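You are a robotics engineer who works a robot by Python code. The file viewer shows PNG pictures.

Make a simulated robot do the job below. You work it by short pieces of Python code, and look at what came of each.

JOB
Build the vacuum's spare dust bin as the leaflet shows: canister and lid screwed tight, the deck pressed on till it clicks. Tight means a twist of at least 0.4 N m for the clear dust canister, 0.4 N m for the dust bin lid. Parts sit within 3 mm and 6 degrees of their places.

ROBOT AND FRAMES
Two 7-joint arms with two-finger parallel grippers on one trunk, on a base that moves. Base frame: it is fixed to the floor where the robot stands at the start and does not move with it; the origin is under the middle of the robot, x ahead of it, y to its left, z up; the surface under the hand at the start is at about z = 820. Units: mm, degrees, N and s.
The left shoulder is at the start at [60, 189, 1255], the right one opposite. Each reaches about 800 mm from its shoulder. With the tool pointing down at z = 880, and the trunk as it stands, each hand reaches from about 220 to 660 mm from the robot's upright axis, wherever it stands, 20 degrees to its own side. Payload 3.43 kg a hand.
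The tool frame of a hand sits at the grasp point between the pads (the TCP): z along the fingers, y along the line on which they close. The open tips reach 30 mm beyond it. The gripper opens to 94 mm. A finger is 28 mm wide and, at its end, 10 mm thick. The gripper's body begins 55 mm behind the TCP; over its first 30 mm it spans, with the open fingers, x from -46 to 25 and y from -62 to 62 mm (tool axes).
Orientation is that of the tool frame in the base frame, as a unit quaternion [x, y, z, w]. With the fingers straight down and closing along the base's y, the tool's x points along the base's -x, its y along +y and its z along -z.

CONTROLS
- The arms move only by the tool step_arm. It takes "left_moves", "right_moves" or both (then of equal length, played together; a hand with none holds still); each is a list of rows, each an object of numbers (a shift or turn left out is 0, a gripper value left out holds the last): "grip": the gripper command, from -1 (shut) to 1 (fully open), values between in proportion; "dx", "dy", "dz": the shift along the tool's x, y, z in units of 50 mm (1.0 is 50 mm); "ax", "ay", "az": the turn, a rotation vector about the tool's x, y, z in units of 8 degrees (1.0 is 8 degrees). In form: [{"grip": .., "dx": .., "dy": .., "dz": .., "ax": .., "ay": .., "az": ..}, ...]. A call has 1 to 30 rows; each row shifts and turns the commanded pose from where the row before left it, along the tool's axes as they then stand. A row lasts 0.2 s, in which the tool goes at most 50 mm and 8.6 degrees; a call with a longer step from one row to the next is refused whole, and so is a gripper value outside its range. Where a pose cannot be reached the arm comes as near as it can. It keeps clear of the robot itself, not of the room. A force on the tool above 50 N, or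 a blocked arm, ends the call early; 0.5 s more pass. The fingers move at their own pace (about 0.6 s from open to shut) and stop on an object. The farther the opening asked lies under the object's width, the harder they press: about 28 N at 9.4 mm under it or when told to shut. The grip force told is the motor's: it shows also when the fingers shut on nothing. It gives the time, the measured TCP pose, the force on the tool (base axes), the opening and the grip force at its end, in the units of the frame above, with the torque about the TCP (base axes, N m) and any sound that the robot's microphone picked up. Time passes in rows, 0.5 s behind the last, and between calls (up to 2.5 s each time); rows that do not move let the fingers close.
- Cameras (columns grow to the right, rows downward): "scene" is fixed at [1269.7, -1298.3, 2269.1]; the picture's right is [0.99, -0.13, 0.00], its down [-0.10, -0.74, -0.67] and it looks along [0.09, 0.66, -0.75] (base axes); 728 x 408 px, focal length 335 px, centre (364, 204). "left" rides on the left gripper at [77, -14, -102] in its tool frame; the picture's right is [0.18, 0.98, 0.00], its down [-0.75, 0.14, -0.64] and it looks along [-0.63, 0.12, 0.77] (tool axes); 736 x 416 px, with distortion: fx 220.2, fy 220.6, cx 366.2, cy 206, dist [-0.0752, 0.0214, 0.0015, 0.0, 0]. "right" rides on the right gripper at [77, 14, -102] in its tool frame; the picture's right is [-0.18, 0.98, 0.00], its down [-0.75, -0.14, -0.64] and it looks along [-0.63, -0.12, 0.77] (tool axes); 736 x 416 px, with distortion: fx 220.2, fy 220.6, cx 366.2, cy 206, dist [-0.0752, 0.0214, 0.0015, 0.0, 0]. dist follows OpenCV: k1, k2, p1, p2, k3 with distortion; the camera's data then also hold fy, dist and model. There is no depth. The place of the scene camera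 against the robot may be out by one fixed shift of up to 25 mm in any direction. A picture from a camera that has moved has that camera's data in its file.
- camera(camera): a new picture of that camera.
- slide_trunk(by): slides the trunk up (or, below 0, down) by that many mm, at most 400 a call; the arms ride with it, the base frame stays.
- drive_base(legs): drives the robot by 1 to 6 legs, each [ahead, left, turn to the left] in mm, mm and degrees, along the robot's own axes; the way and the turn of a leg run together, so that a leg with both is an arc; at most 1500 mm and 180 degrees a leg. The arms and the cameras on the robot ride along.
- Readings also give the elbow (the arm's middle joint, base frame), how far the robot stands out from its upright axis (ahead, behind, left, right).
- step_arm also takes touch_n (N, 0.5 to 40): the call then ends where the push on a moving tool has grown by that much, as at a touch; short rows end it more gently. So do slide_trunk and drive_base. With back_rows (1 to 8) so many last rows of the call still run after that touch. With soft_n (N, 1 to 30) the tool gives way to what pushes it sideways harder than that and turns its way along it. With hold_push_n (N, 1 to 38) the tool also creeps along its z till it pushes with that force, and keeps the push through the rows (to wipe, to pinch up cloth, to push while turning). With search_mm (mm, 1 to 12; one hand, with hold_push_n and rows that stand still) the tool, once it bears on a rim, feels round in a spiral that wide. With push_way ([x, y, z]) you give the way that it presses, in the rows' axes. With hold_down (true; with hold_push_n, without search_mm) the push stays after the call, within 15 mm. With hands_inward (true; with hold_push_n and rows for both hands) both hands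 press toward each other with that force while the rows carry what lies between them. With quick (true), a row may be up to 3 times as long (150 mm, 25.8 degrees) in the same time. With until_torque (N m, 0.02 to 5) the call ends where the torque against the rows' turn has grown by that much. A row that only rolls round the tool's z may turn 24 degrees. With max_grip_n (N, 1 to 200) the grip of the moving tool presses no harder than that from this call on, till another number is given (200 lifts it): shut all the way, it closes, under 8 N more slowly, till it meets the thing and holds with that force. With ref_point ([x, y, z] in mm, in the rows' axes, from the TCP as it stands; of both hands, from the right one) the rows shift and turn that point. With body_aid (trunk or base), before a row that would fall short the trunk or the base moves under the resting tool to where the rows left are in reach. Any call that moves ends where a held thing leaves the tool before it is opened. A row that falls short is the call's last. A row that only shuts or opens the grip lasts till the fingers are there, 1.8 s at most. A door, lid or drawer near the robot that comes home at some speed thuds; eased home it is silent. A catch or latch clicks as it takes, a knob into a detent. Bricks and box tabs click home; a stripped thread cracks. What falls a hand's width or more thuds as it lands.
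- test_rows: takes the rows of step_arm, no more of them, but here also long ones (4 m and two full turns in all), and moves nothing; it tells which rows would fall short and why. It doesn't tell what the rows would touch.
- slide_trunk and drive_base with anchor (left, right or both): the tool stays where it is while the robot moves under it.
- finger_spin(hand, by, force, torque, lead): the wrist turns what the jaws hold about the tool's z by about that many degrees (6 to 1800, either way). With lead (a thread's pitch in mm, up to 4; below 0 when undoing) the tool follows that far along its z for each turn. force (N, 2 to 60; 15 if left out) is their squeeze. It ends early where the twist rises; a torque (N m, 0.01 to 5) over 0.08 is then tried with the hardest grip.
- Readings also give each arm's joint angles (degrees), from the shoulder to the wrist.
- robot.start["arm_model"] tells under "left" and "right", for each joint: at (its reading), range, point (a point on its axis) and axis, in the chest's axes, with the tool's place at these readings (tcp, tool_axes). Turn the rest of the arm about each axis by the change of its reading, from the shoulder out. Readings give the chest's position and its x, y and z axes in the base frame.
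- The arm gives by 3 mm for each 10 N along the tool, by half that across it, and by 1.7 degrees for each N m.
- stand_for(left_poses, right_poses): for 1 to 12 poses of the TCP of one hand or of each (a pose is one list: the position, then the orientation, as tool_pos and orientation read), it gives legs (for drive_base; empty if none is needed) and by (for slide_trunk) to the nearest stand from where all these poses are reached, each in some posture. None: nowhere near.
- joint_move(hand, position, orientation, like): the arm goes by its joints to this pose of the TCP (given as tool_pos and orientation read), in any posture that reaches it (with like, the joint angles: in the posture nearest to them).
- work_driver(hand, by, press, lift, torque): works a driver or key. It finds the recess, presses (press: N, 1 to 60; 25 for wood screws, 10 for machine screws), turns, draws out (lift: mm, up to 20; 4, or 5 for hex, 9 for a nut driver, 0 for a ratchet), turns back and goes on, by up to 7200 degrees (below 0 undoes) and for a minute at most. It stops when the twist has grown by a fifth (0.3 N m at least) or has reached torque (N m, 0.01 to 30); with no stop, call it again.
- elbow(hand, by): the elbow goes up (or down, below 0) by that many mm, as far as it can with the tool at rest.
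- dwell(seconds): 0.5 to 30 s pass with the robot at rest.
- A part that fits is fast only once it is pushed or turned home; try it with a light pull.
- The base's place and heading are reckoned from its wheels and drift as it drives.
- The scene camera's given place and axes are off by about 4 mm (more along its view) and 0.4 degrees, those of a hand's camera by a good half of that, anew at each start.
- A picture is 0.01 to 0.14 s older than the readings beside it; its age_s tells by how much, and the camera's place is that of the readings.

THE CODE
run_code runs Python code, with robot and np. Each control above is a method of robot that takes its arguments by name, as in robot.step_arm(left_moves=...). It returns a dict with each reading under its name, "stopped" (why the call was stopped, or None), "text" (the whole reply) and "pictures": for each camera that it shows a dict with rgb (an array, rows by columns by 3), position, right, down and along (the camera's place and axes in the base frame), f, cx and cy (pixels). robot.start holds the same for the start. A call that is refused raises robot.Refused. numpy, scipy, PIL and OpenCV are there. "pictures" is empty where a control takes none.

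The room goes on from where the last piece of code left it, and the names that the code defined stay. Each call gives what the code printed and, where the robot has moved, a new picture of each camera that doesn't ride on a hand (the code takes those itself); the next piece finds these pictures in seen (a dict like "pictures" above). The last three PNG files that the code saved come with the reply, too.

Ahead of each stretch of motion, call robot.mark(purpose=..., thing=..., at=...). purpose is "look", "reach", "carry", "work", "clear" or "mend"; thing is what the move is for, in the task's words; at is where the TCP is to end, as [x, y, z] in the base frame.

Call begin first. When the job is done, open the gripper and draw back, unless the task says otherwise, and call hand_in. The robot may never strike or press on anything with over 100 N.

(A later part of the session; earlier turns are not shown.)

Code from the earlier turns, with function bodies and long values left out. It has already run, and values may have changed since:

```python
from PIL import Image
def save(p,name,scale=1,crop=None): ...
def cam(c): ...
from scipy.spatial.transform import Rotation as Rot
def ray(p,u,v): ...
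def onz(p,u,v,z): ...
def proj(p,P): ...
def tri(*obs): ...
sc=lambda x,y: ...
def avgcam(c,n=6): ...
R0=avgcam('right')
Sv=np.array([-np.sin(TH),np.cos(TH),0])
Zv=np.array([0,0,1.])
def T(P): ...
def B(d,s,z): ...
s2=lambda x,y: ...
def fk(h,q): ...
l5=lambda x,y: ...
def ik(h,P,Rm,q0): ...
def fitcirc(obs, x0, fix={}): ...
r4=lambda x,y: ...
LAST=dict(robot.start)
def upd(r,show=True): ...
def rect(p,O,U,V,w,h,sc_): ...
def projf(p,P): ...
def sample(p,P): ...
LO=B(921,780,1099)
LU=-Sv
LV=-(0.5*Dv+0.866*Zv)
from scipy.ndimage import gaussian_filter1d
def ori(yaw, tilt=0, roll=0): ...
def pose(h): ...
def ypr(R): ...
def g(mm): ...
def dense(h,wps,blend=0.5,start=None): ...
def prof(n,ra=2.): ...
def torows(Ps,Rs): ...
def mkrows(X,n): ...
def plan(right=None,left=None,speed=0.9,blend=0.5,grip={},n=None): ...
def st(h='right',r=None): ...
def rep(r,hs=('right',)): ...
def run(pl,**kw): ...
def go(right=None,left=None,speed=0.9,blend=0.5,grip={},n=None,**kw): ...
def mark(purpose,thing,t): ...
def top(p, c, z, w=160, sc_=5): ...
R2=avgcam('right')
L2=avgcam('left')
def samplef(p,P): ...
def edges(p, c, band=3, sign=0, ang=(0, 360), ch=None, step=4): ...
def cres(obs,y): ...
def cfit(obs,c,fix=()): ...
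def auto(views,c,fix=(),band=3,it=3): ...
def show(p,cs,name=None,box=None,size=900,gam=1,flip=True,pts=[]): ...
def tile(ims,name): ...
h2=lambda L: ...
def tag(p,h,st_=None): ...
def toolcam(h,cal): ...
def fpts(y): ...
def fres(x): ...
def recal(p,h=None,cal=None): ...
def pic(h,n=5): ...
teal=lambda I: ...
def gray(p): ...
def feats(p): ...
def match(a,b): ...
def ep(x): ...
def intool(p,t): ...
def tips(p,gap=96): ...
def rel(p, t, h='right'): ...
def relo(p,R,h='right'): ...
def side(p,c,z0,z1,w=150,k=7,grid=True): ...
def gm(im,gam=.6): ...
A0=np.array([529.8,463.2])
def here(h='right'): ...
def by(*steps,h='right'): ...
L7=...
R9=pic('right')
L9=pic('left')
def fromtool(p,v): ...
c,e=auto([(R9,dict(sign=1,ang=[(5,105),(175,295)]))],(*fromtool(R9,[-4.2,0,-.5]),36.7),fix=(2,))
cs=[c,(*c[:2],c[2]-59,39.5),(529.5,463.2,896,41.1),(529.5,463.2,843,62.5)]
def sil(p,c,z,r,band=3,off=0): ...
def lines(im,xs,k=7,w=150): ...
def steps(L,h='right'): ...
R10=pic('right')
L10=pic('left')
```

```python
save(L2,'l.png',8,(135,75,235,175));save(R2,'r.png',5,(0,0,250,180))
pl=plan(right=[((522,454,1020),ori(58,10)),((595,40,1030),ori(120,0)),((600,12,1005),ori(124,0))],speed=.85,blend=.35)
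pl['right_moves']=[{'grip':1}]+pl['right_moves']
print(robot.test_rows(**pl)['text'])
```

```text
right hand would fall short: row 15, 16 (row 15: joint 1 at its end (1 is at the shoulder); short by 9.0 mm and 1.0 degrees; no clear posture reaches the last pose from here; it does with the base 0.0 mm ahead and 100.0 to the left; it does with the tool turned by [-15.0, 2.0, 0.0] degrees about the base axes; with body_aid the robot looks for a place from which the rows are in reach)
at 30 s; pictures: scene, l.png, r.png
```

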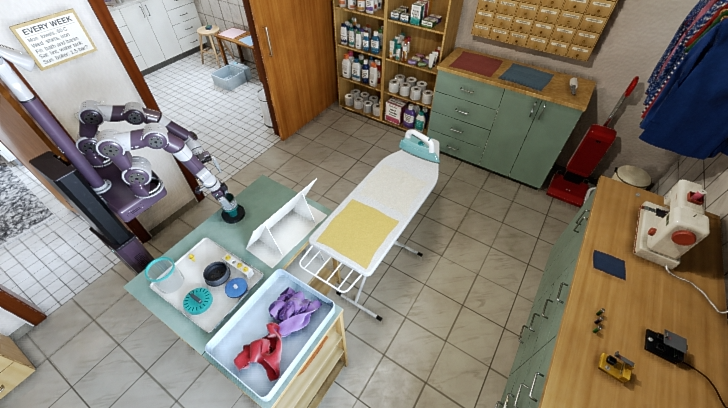

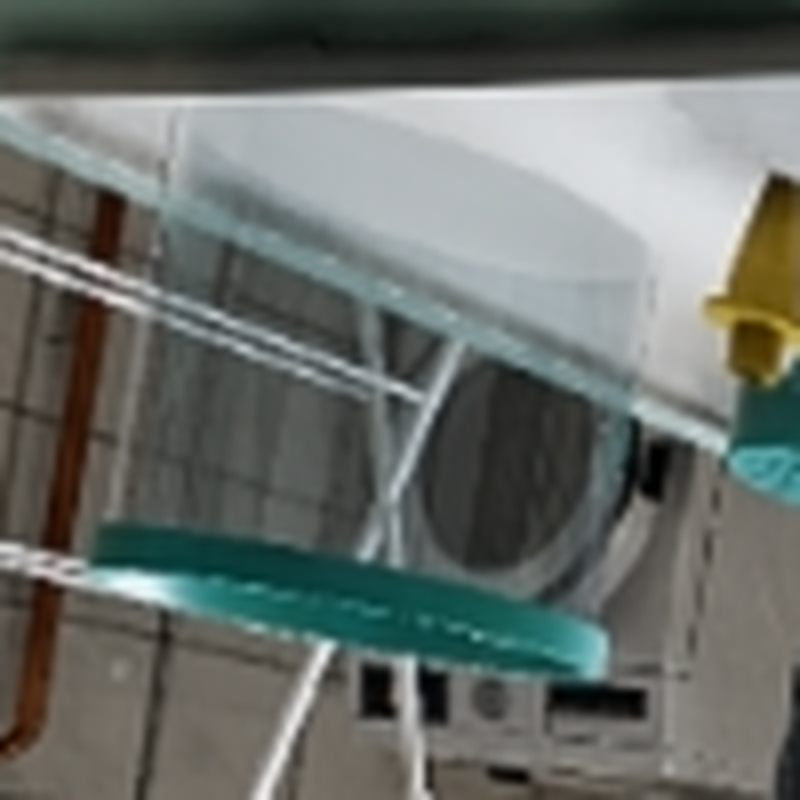

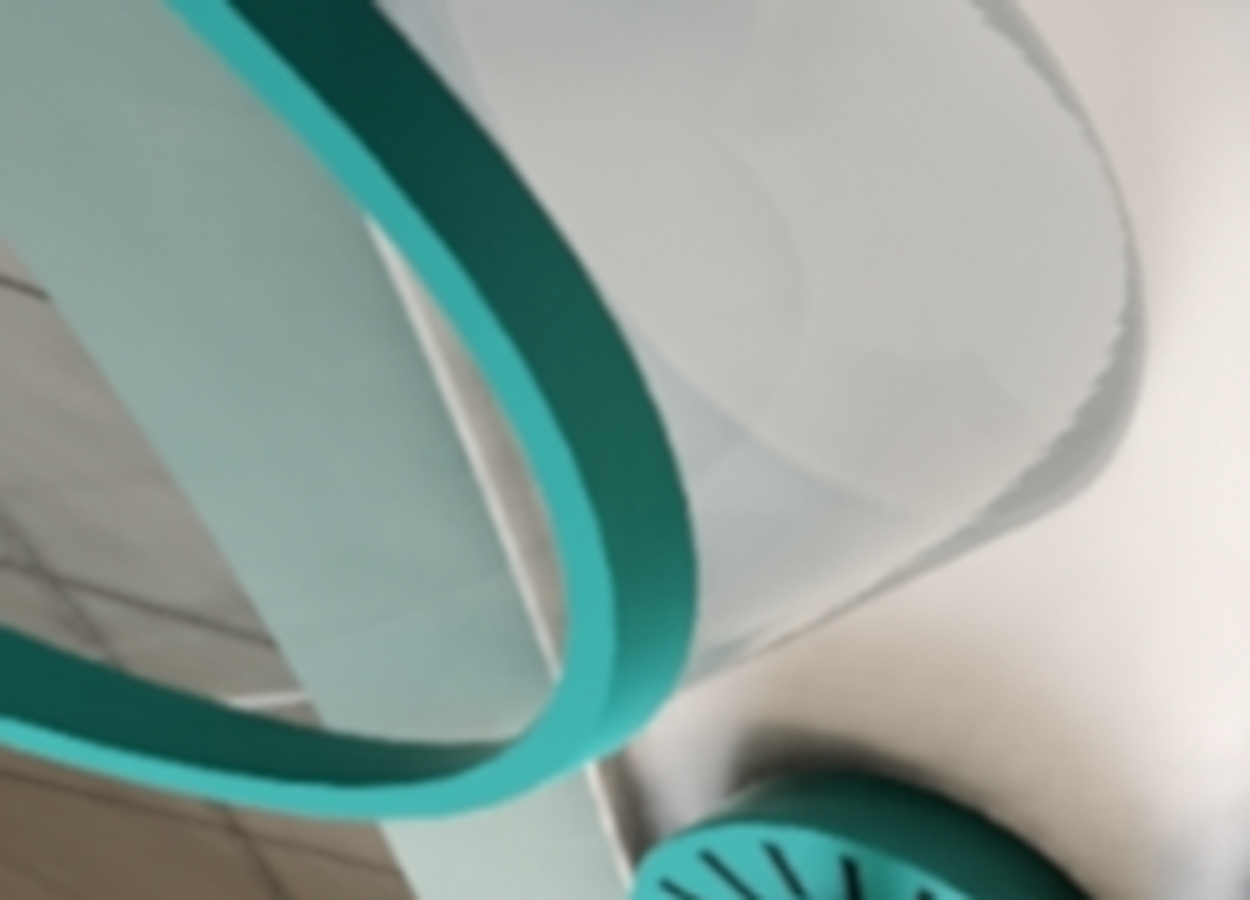

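```python
k5=lambda L:[(x/5,y/5) for x,y in L]
l8=lambda L:[(135+x/8,75+y/8) for x,y in L]
co,e=cfit([(R2,k5([(228,5),(400,190),(530,375),(605,550),(610,680),(560,772),(420,820),(200,797),(10,750)])),(L2,l8([(90,578),(200,622),(400,665),(560,682),(606,668),(400,612),(520,637)]))],(602,10,955,61));print(co,e)
ci,e=cfit([(R2,k5([(170,5),(360,205),(490,390),(560,550),(565,660),(500,755),(380,787),(200,765),(10,718)]))],co,fix=(2,));print(ci,e)
cl,e=cfit([(R2,k5([(378,5),(530,180),(640,360),(697,550),(685,670)]))],co-[0,0,10,0],fix=(0,1,3));print(cl,e)
cb,e=cfit([(R2,k5([(1020,5),(1090,125),(1135,250),(1146,350),(1125,440)]))],(*co[:2],825,58),fix=(0,1,2));print(cb,e)
cb,e=cfit([(R2,k5([(1020,5),(1090,125),(1135,250),(1146,350),(1125,440)]))],(*co[:2],825,58),fix=(2,));print(cb,e)
for z in (860,900,930): print(sil(L2,co[:2],z,58.5,band=4))
print(auto([(R0,dict(sign=1,ch=teal,ang=(190,330)))],(607,3,co[2],58),fix=(2,)))
show(R2,[co,ci,(*co[:2],825,58),(*co[:2],900,58)],'a.png',flip=False)
```

```text
[609.8   8.5 956.5  60.6] 0.14
[610.   10.  956.5  54.8] 0.07
[609.8   8.5 944.4  60.6] 0.08
[609.8   8.5 825.   56.2] 0.71
[613.1   1.9 825.   62.6] 0.1
[860.    1.3  56.8]
[900.   -1.3  58.1]
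[930.   -0.4  57.6]
(array([606.9,   9.6, 956.5,  62.5]), 0.56)
at 30 s; pictures: a.png
```

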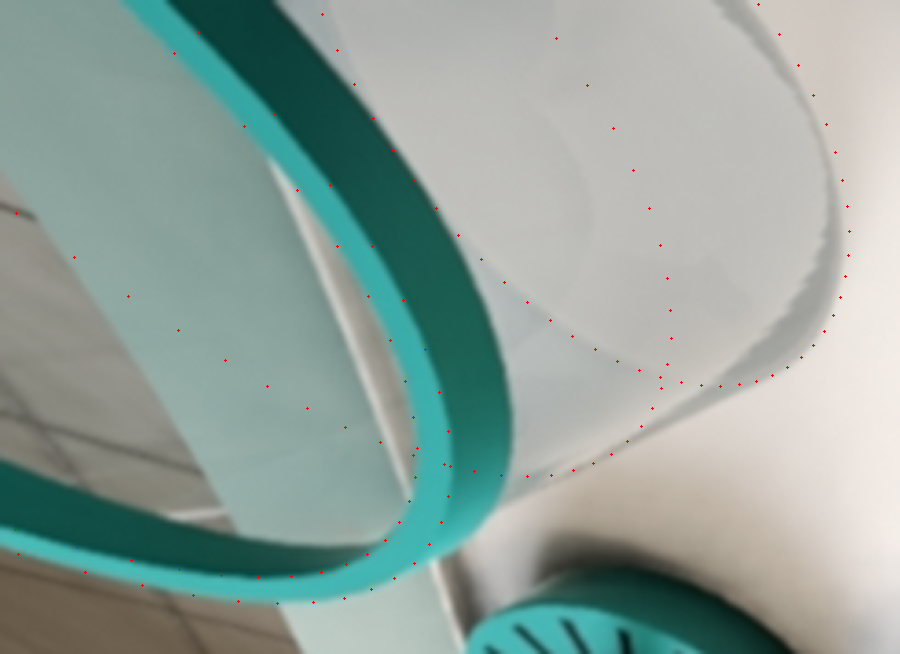

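```python
pl=plan(right=[((522,454,1020),ori(58,10)),((640,240,1030),ori(92,0)),((609.5,48,1005),ori(126,0))],speed=.85,blend=.5,grip={'right':(74,.5)})
pl['right_moves']=[{'grip':1}]+pl['right_moves']
t=robot.test_rows(**pl)['text'];print(t)
if t.startswith('every'):
    mark('reach','clear dust canister',(609.5,8,965))
    run(pl,max_grip_n=200)
    rep(robot.drive_base(legs=[[-40,0,0]]),('right','left'));print(LAST['robot x, y, heading'])
    R11=pic('right');L11=pic('left');print(T(R11['tp']),ypr(R11['tr']))
    save(R11,'r.png',2);save(L11,'l.png',2)
```

```text
every row is in reach
  >> ["right joints allow a turn about the tool's z of: [330.0, -10.0]"]
right t 33.7 T [ 609.9   46.7 1004.6] ypr [126.1  -0.    0. ] F [-0.1 -0.3 -0.7] M [0.01, -0.02, 0.0] gap 74.0 0.0 q [ 125.4   22.1   33.1  112.9    0.3   12.  -160.9] chest z 1257.4
right t 35.2 T [ 610.1    3.9 1004.4] ypr [125.8   0.2   0. ] F [-0.  -0.6  0.6] M [0.01, 0.01, 0.03] gap 74.0 0.0 q [ 125.3   22.    33.2  112.9   -0.1   11.9 -160.4] chest z 1257.7
left t 35.2 T [ 344.   476.9 1012.7] ypr [-18.3  49.7   0.3] F [ 0.6 -0.2 -0.4] M [0.0, 0.03, 0.02] gap 94.0 0.1 q [ -31.2   29.7   64.1   52.7   73.7   51.1 -136.3] chest z 1257.7
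[206.8, -26.4, 50.1]
[ 609.6    3.3 1005.4] [125.8   0.2   0. ]
at 35 s; pictures: scene, r.png, l.png
```

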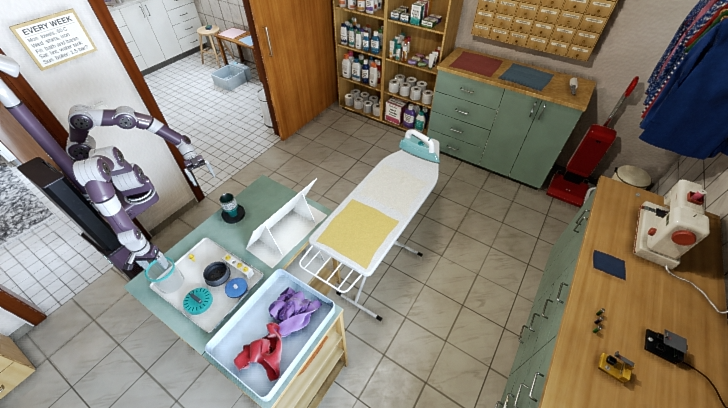

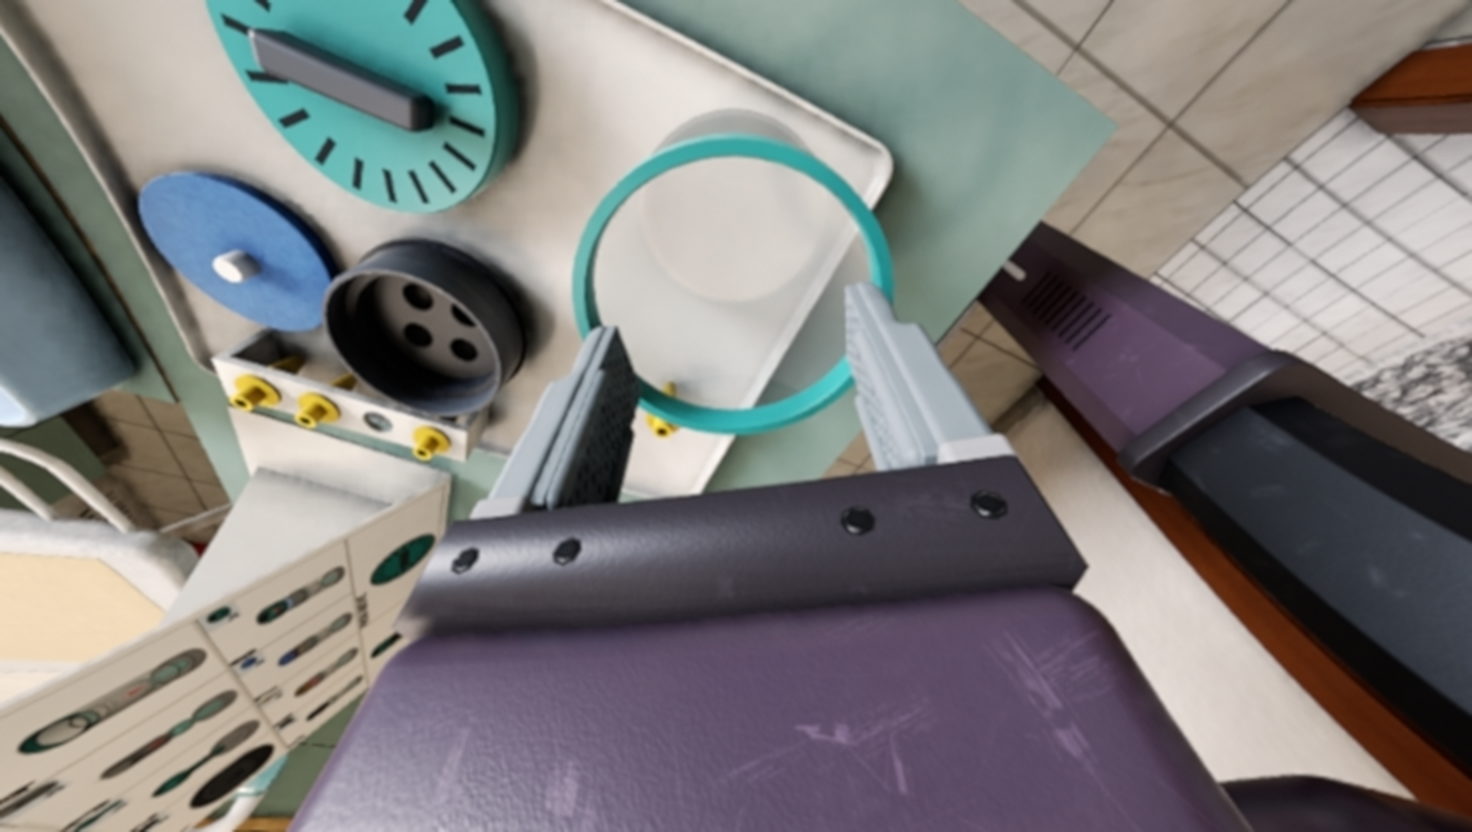

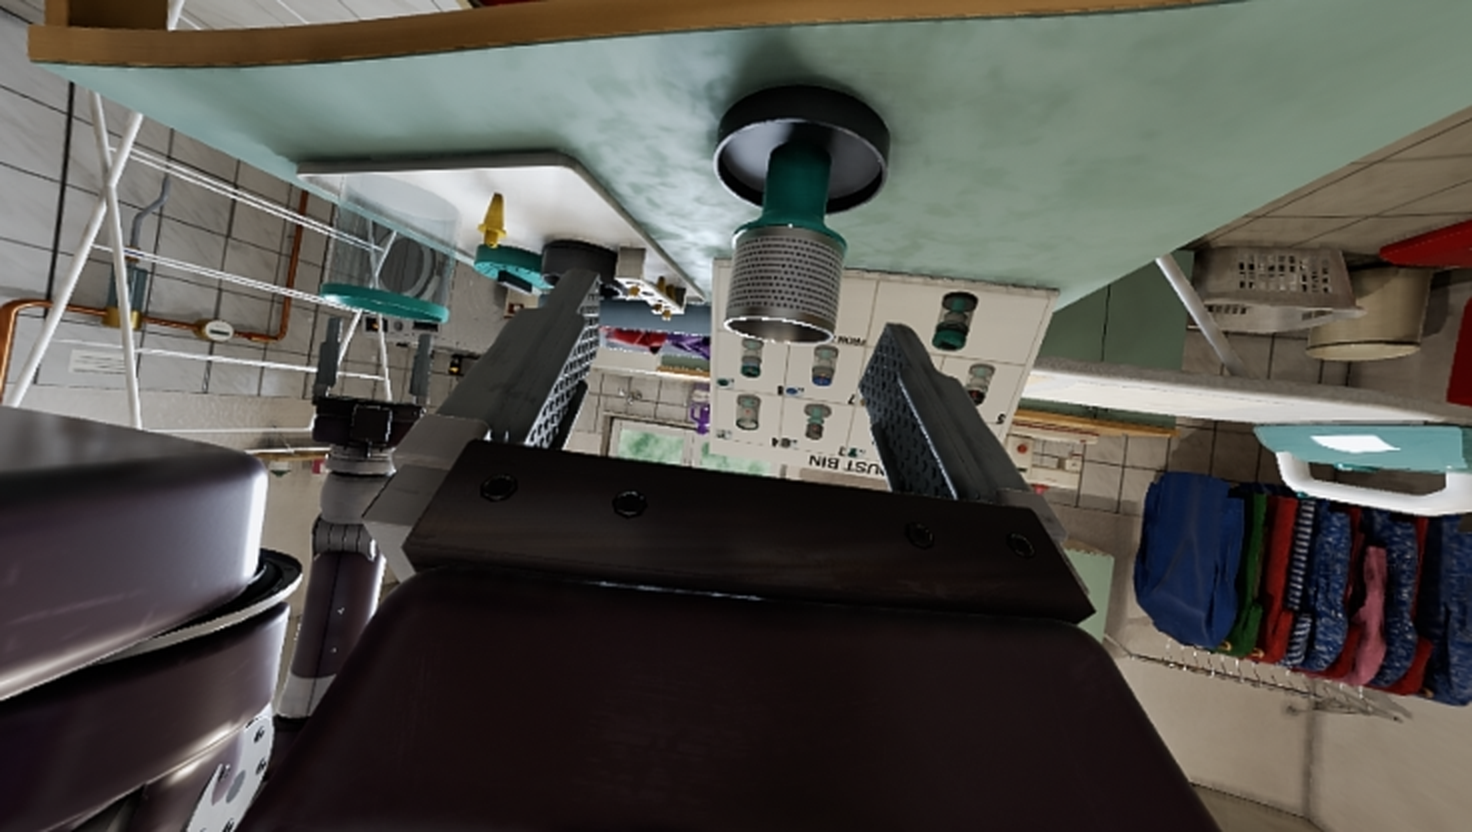

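```python
tl=lambda I:I[...,0]/(I[...,1]+10)*100
for z in (954,956.5,959):
    ci,e=auto([(R11,dict(sign=-1,ch=tl,ang=(250,350)))],(609.5,7,z,55.5),fix=(2,),band=4)
    co,e2=auto([(R11,dict(sign=1,ch=tl,ang=[(75,170),(215,250),(0,30)]))],(609.5,7,z,60.6),fix=(2,),band=4)
    ci2,_=auto([(R11,dict(sign=-1,ch=tl,ang=(260,340)))],(*co[:3],55.5),fix=(0,1,2))
    print(ci,e,co,e2,ci2)
co,e2=auto([(R11,dict(sign=1,ch=tl,ang=[(75,170),(215,250),(0,30)]))],(609.5,7,956.5,60.6),fix=(2,),band=4)
show(R11,[co,(*co[:3],55.5),(*co[:2],825,58)],'a.png')
Image.fromarray(rect(L11,LO+8*Sv,LU,LV,480,340,3)).save('b.png')
show(L11,[co,(*co[:2],825,58)],'c.png',pts=tips(R11,76)+tips(R11,96),gam=.6)
```

```text
[609.7   4.4 954.   54.8] 0.03 [609.1   5.3 954.   60.8] 0.18 [609.1   5.3 954.   55.8]
[610.2   3.1 956.5  53.9] 0.02 [609.7   4.1 956.5  59.8] 0.18 [609.7   4.1 956.5  54.9]
[610.8   2.  959.   53. ] 0.02 [610.3   2.9 959.   58.8] 0.13 [610.3   2.9 959.   53.9]
at 35 s; pictures: a.png, b.png, c.png
```

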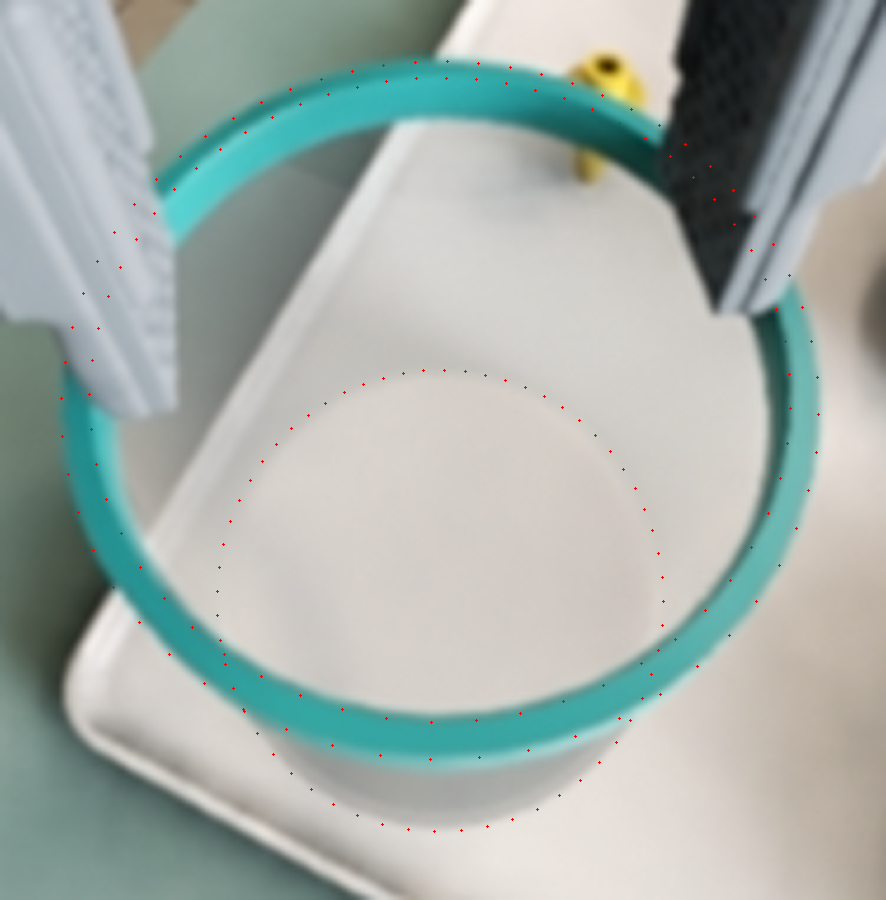

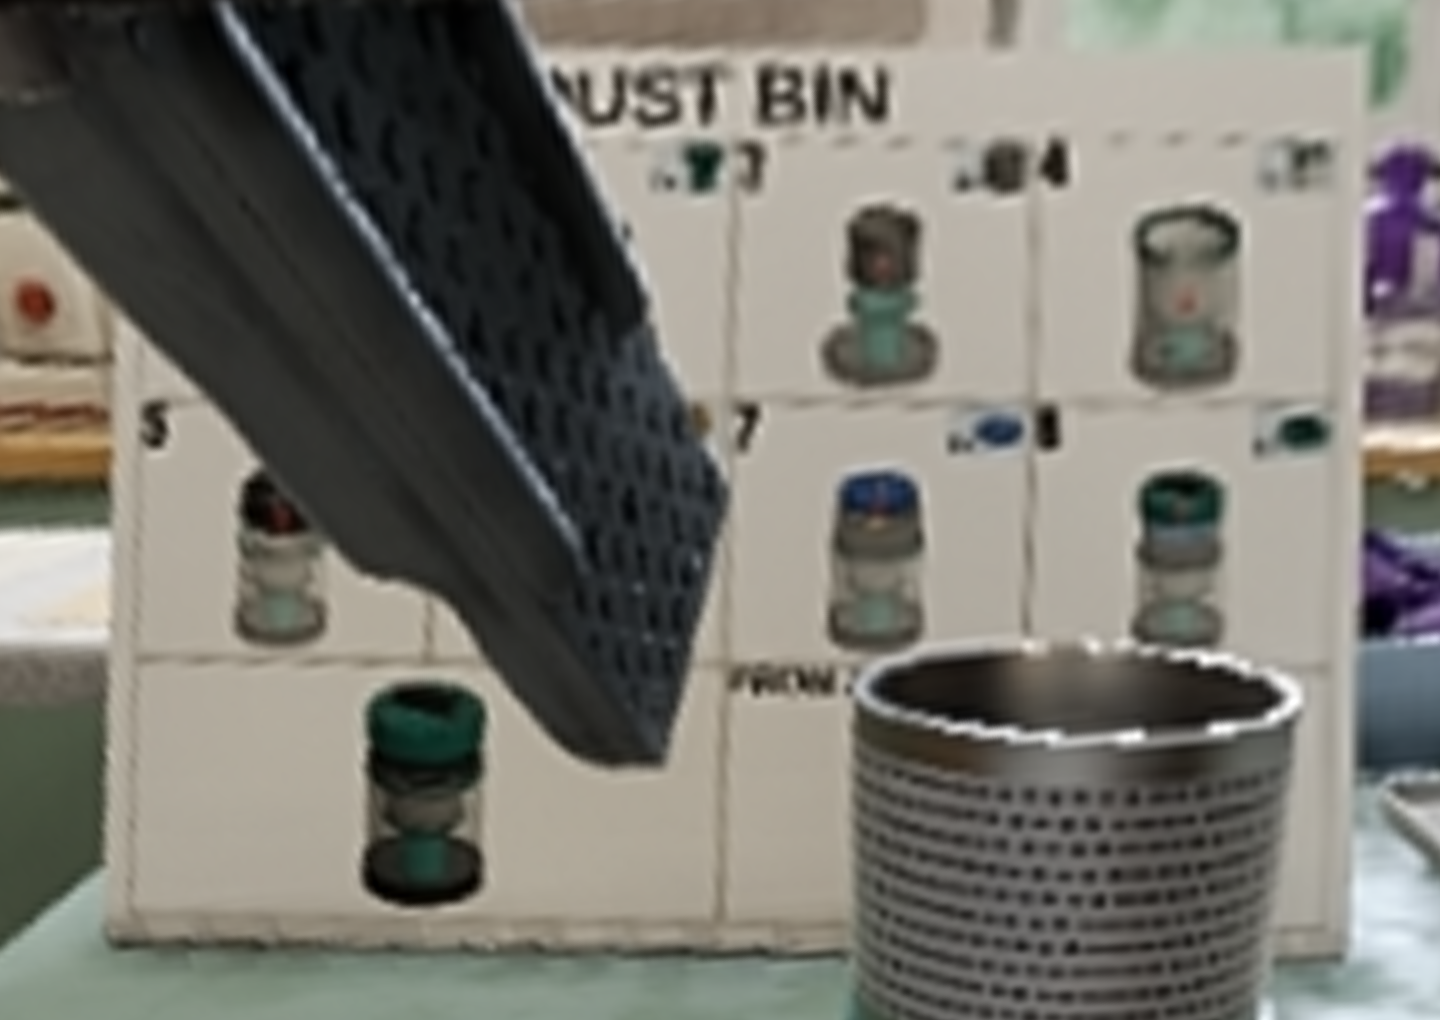

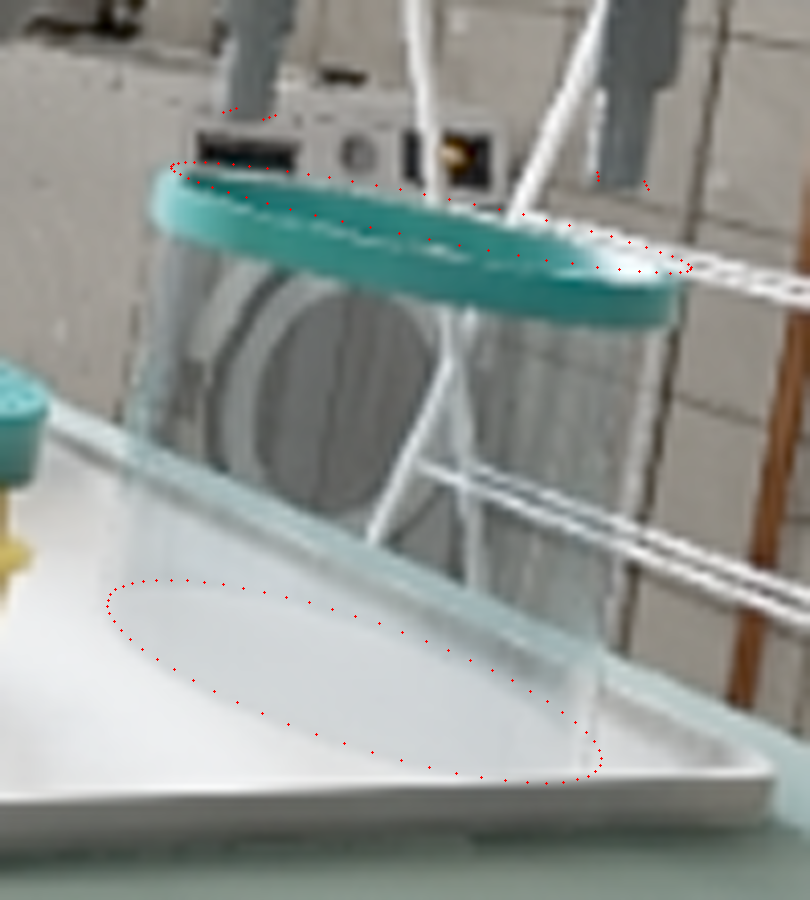

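```python
pl=plan(right=[(rel(R11,(609.6,4.8,966)),None)],speed=.35)
pl['right_moves']+=[{'grip':1},{},{}]
run(pl)
R12=pic('right');L12=pic('left');print(T(R12['tp']),ypr(R12['tr']))
co,e2=auto([(R12,dict(sign=1,ch=tl,ang=[(225,260),(350,380)]))],(609.5,4.8,955,60.4),fix=(2,3),band=3);print(co,e2,intool(R12,co))
tile([show(R12,[co,(*co[:3],55),(*co[:2],825,58)],size=800),show(L12,[co,(*co[:2],825,58)],pts=tips(R12,90),gam=.6,size=800)],'a.png')
```

```text
>> ['left_mean force: [0.15, -0.32, -0.36]', 'right_mean force: [-0.1, -0.14, 2.13]', "right joints allow a turn about the tool's z of: [330.0, -10.0]"]
right t 41.6 T [610.3   8.6 964.2] ypr [125.8   0.2  -0.1] F [-0.5  0.1  1.3] M [0.12, -0.16, -0.02] gap 87.2 0.1 q [ 125.1   28.3   35.9  109.1    1.5    6.7 -161.7] chest z 1257.3
[610.2   9.6 965.7] [125.8   0.3  -0.1]
[610.7   8.4 955.   60.4] 0.15 [ 1.2  0.3 10.7]
at 44 s; pictures: scene, a.png
```

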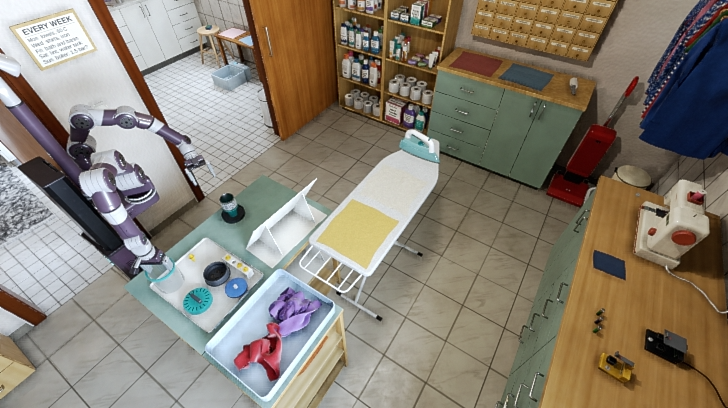

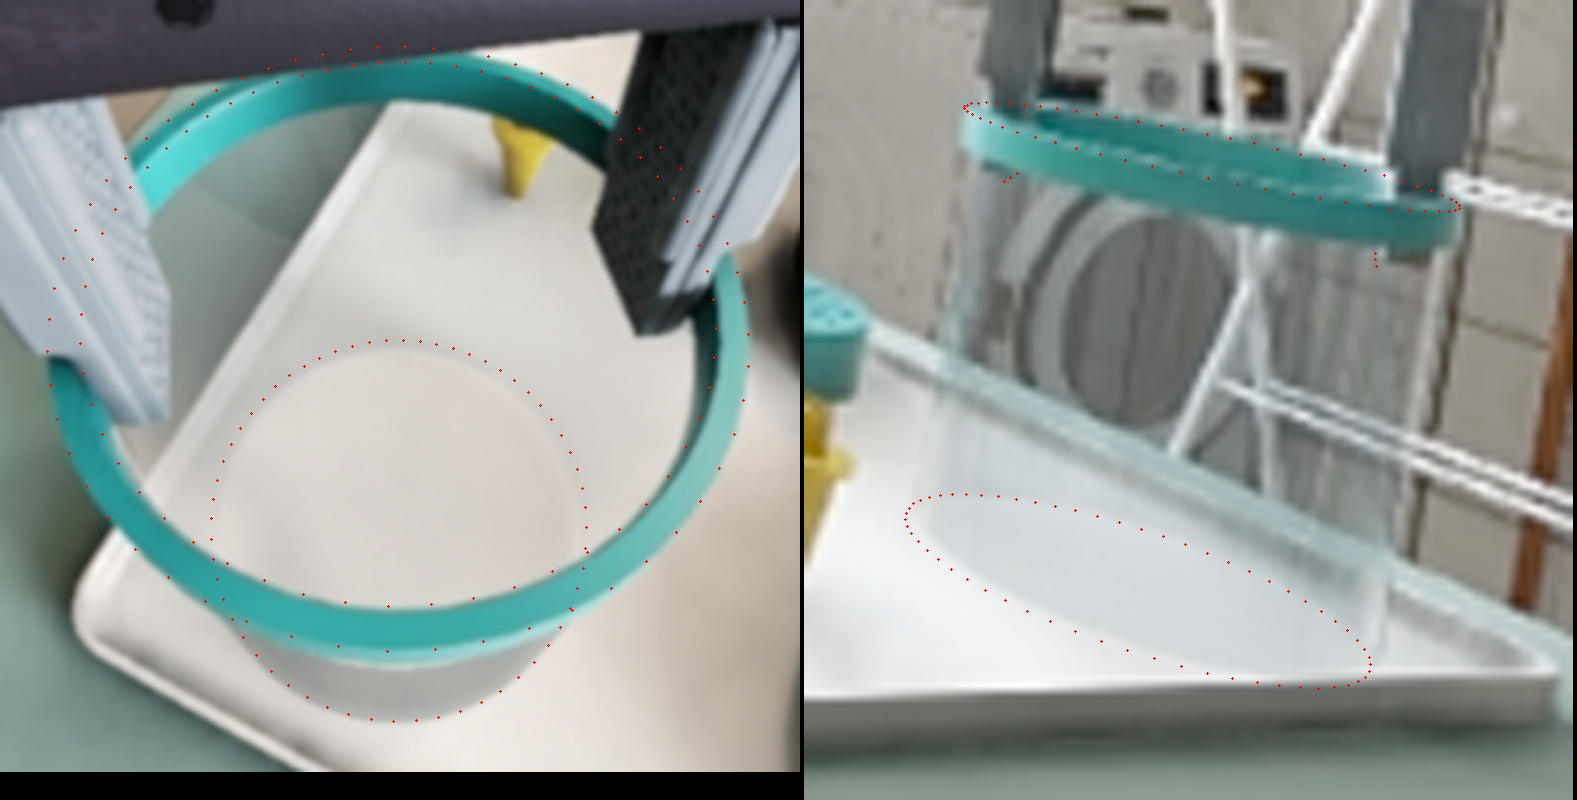

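```python
print(LAST['robot x, y, heading'],T(LAST['left_tool_pos']))
mark('carry','clear dust canister',(530,463,975))
pl=plan(right=by((0,0,30)),speed=.3);pl['right_moves']+=[{},{}]
run(pl)
R13=pic('right');L13=pic('left');print(T(R13['tp']),ypr(R13['tr']))
zt=R13['tp'][2]-10.7
co,e2=auto([(R13,dict(sign=1,ch=tl,ang=[(225,260),(350,380)]))],(610,8,zt,60.4),fix=(2,3),band=3);print(co,e2,intool(R13,co))
cb,e2=auto([(R13,dict(sign=1,ang=(255,340)))],(610,8,zt-130,58),fix=(2,3),band=4);print(cb,e2,intool(R13,cb))
tile([show(R13,[co,(*co[:2],zt-130,58)],size=800),show(L13,[co,(*co[:2],zt-130,58)],gam=.6,size=800)],'a.png')
print('base',auto([(L13,dict(sign=1,ang=(100,260)))],(529.6,462.7,820.8,62.3),fix=(2,3)),auto([(L2,dict(sign=1,ang=(90,240)))],(529.6,462.7,820.8,62.3),fix=(2,3)))
```

```text
[206.9, -26.3, 50.1] [ 344.7  479.7 1011.7]
  >> ['left_mean force: [-0.48, 0.09, 0.05]', 'right_mean force: [-0.16, 0.1, -1.26]', "right joints allow a turn about the tool's z of: [330.0, -10.0]"]
right t 45.5 T [608.7   6.9 993.6] ypr [125.8   0.2   0.2] F [-0.2  0.8 -1.6] M [-0.01, 0.02, -0.02] gap 87.2 0.1 q [ 125.1   23.5   34.   112.    -0.4   10.7 -159.8] chest z 1257.3
[610.1   7.8 995.3] [125.7   0.3   0.2]
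[611.6   6.1 984.6  60.4] 0.21 [ 2.3 -0.2 10.7]
[609.2   5.6 854.6  58. ] 0.01 [  2.    1.5 140.7]
base (array([530.5, 462.2, 820.8,  62.3]), 0.1) (array([529.7, 462.7, 820.8,  62.3]), 0.15)
at 48 s; pictures: scene, a.png
```

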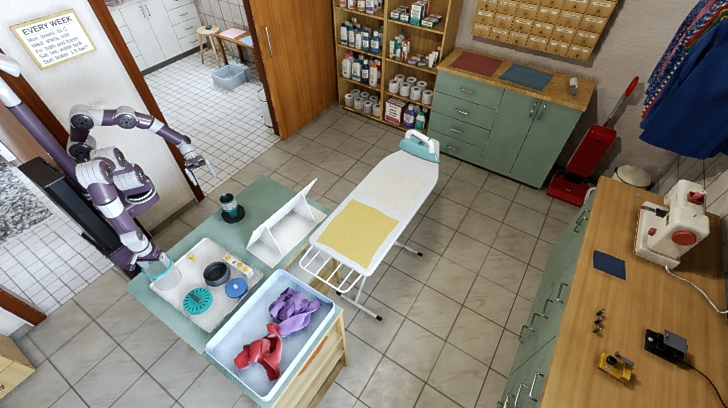

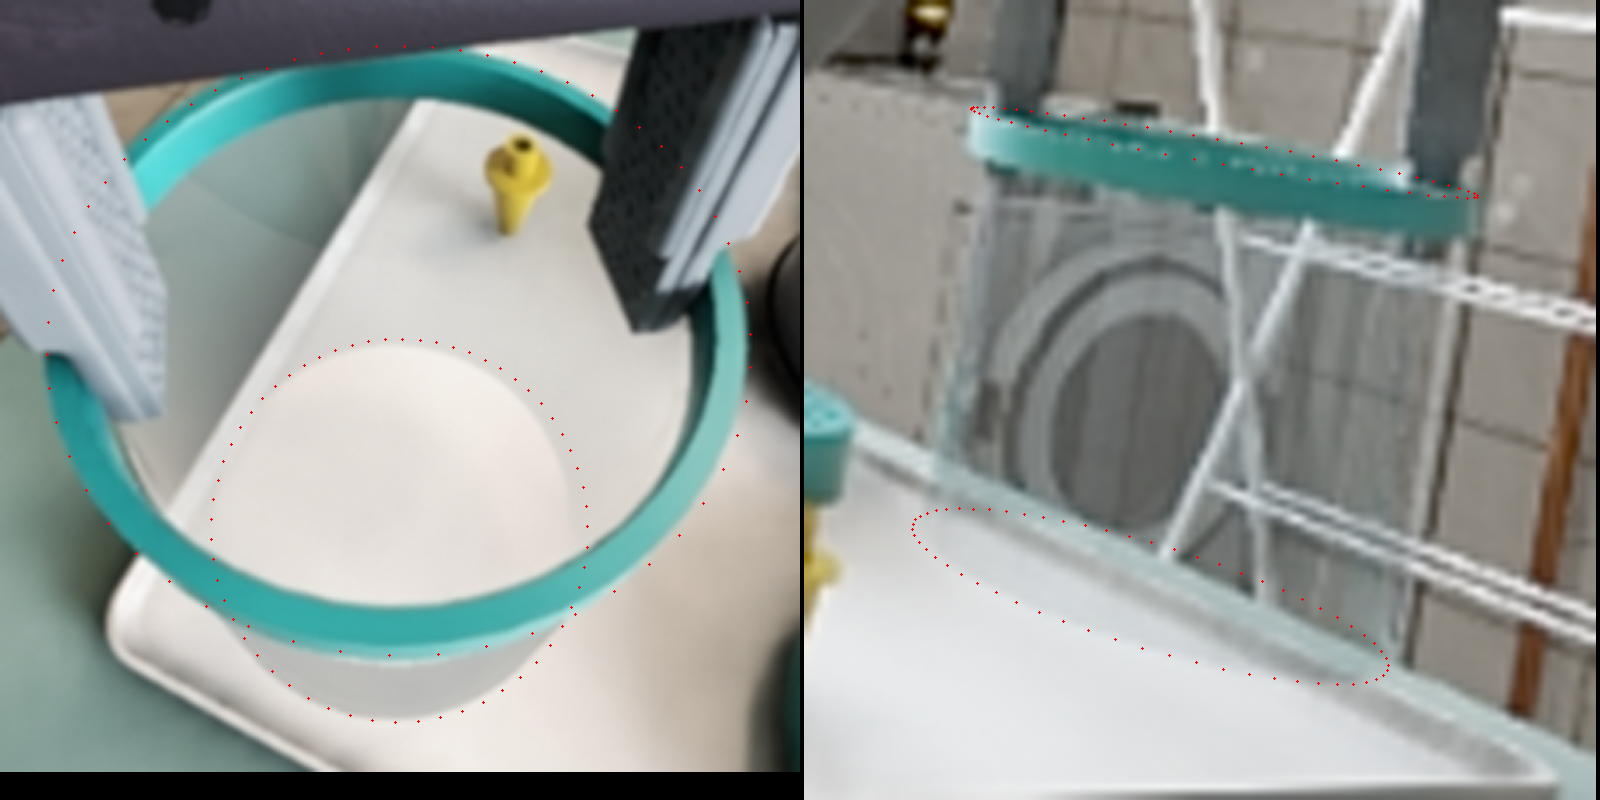

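```python
pl=plan(right=[((628,110,1090),ori(146,0)),((615,280,1118),ori(182,0)),((530,462.5,1118),ori(220,0)),((530,462.5,991),ori(220,0))],speed=.7,blend=.22)
t=robot.test_rows(**pl)['text'];print(t,len(pl['right_moves']))
def trace(pl,h='right'):
    p,R=pose(h);out=[]
    for r in pl[h+'_moves']:
        p=p+R.apply([50*r.get(k,0) for k in ('dx','dy','dz')]);R=R*Rot.from_rotvec(np.radians([8*r.get(k,0) for k in ('ax','ay','az')]));out.append(np.r_[T(p),ypr(R)])
    return np.array(out)
print(trace(pl))
```

```text
every row is in reach 23
[[ 609.9   13.   999.3  127.     0.1    0.2]
 [ 613.3   31.4 1016.5  130.6    0.1    0.1]
 [ 617.9   55.8 1039.4  135.4    0.1    0.1]
 [ 622.4   80.3 1062.2  140.2    0.1    0. ]
 [ 626.7  104.9 1084.2  145.     0.     0. ]
 [ 626.4  131.1 1093.5  150.5    0.     0. ]
 [ 624.3  157.9 1097.9  156.1   -0.     0. ]
 [ 622.3  184.7 1102.3  161.8   -0.     0. ]
 [ 620.2  211.5 1106.7  167.5   -0.     0. ]
 [ 618.2  238.4 1111.1  173.2   -0.     0. ]
 [ 616.1  265.2 1115.5  178.9   -0.     0. ]
 [ 609.2  292.2 1117.9 -175.5   -0.     0. ]
 [ 596.6  319.5 1118.  -169.8   -0.     0. ]
 [ 583.9  346.8 1118.  -164.1   -0.     0. ]
 [ 571.2  374.  1118.  -158.4   -0.     0. ]
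 [ 558.5  401.3 1118.  -152.7   -0.     0. ]
 [ 545.8  428.6 1118.  -147.1   -0.     0. ]
 [ 533.6  454.7 1116.5 -141.6   -0.     0. ]
 [ 530.   462.5 1092.4 -140.    -0.     0. ]
 [ 530.   462.5 1058.6 -140.    -0.     0. ]
 [ 530.   462.5 1024.8 -140.    -0.     0. ]
 [ 530.   462.5  999.5 -140.    -0.     0. ]
 [ 530.   462.5  991.  -140.    -0.     0. ]]
at 50 s; pictures: scene
```

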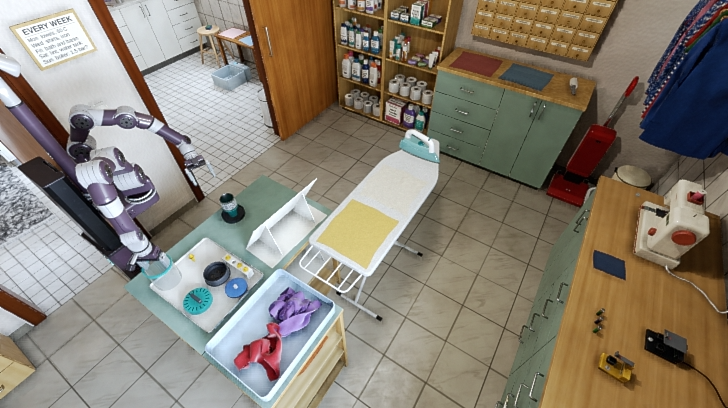

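```python
go(right=[((628,110,1090),ori(146,0)),((615,280,1130),ori(182,0)),((530,462.5,1132),ori(220,0)),((530,462.5,992),ori(220,0))],speed=.7,blend=.22)
R14=pic('right');L14=pic('left');print(T(R14['tp']),ypr(R14['tr']))
zt=R14['tp'][2]-10.7
co,e2=auto([(R14,dict(sign=1,ch=tl,ang=[(319,354),(84,114)]))],(*fromtool(R14,[2,0,10.7]),60.4),fix=(2,3),band=3);print(co,e2,intool(R14,co))
cs=[co,(*fromtool(R14,[2,1.5,140.7]),58),(530,462.5,843,62.5)]
tile([show(R14,cs,size=900,gam=.6),gm(top(R14,A0,847,150,6),.5)],'a.png')
tile([show(L14,cs,gam=.6,size=900),lines(gm(side(L14,A0,790,920,150)[0],.7),(-60,0,60))],'b.png')
```

```text
>> ["right joints allow a turn about the tool's z of: [330.0, -10.0]"]
right t 57.0 T [530.5 464.2 991. ] ypr [-139.9   -0.     0. ] F [ 0.3 -0.4 -1.1] M [-0.02, -0.01, 0.04] gap 87.2 0.1 q [  30.9   27.6   31.7  105.9    0.    14.7 -160.3] chest z 1257.1
[531.1 464.  992.1] [-139.9    0.1   -0.1]
[531.9 464.5 981.4  60.4] 0.01 [ 1.   0.1 10.7]
at 59 s; pictures: scene, a.png, b.png
```

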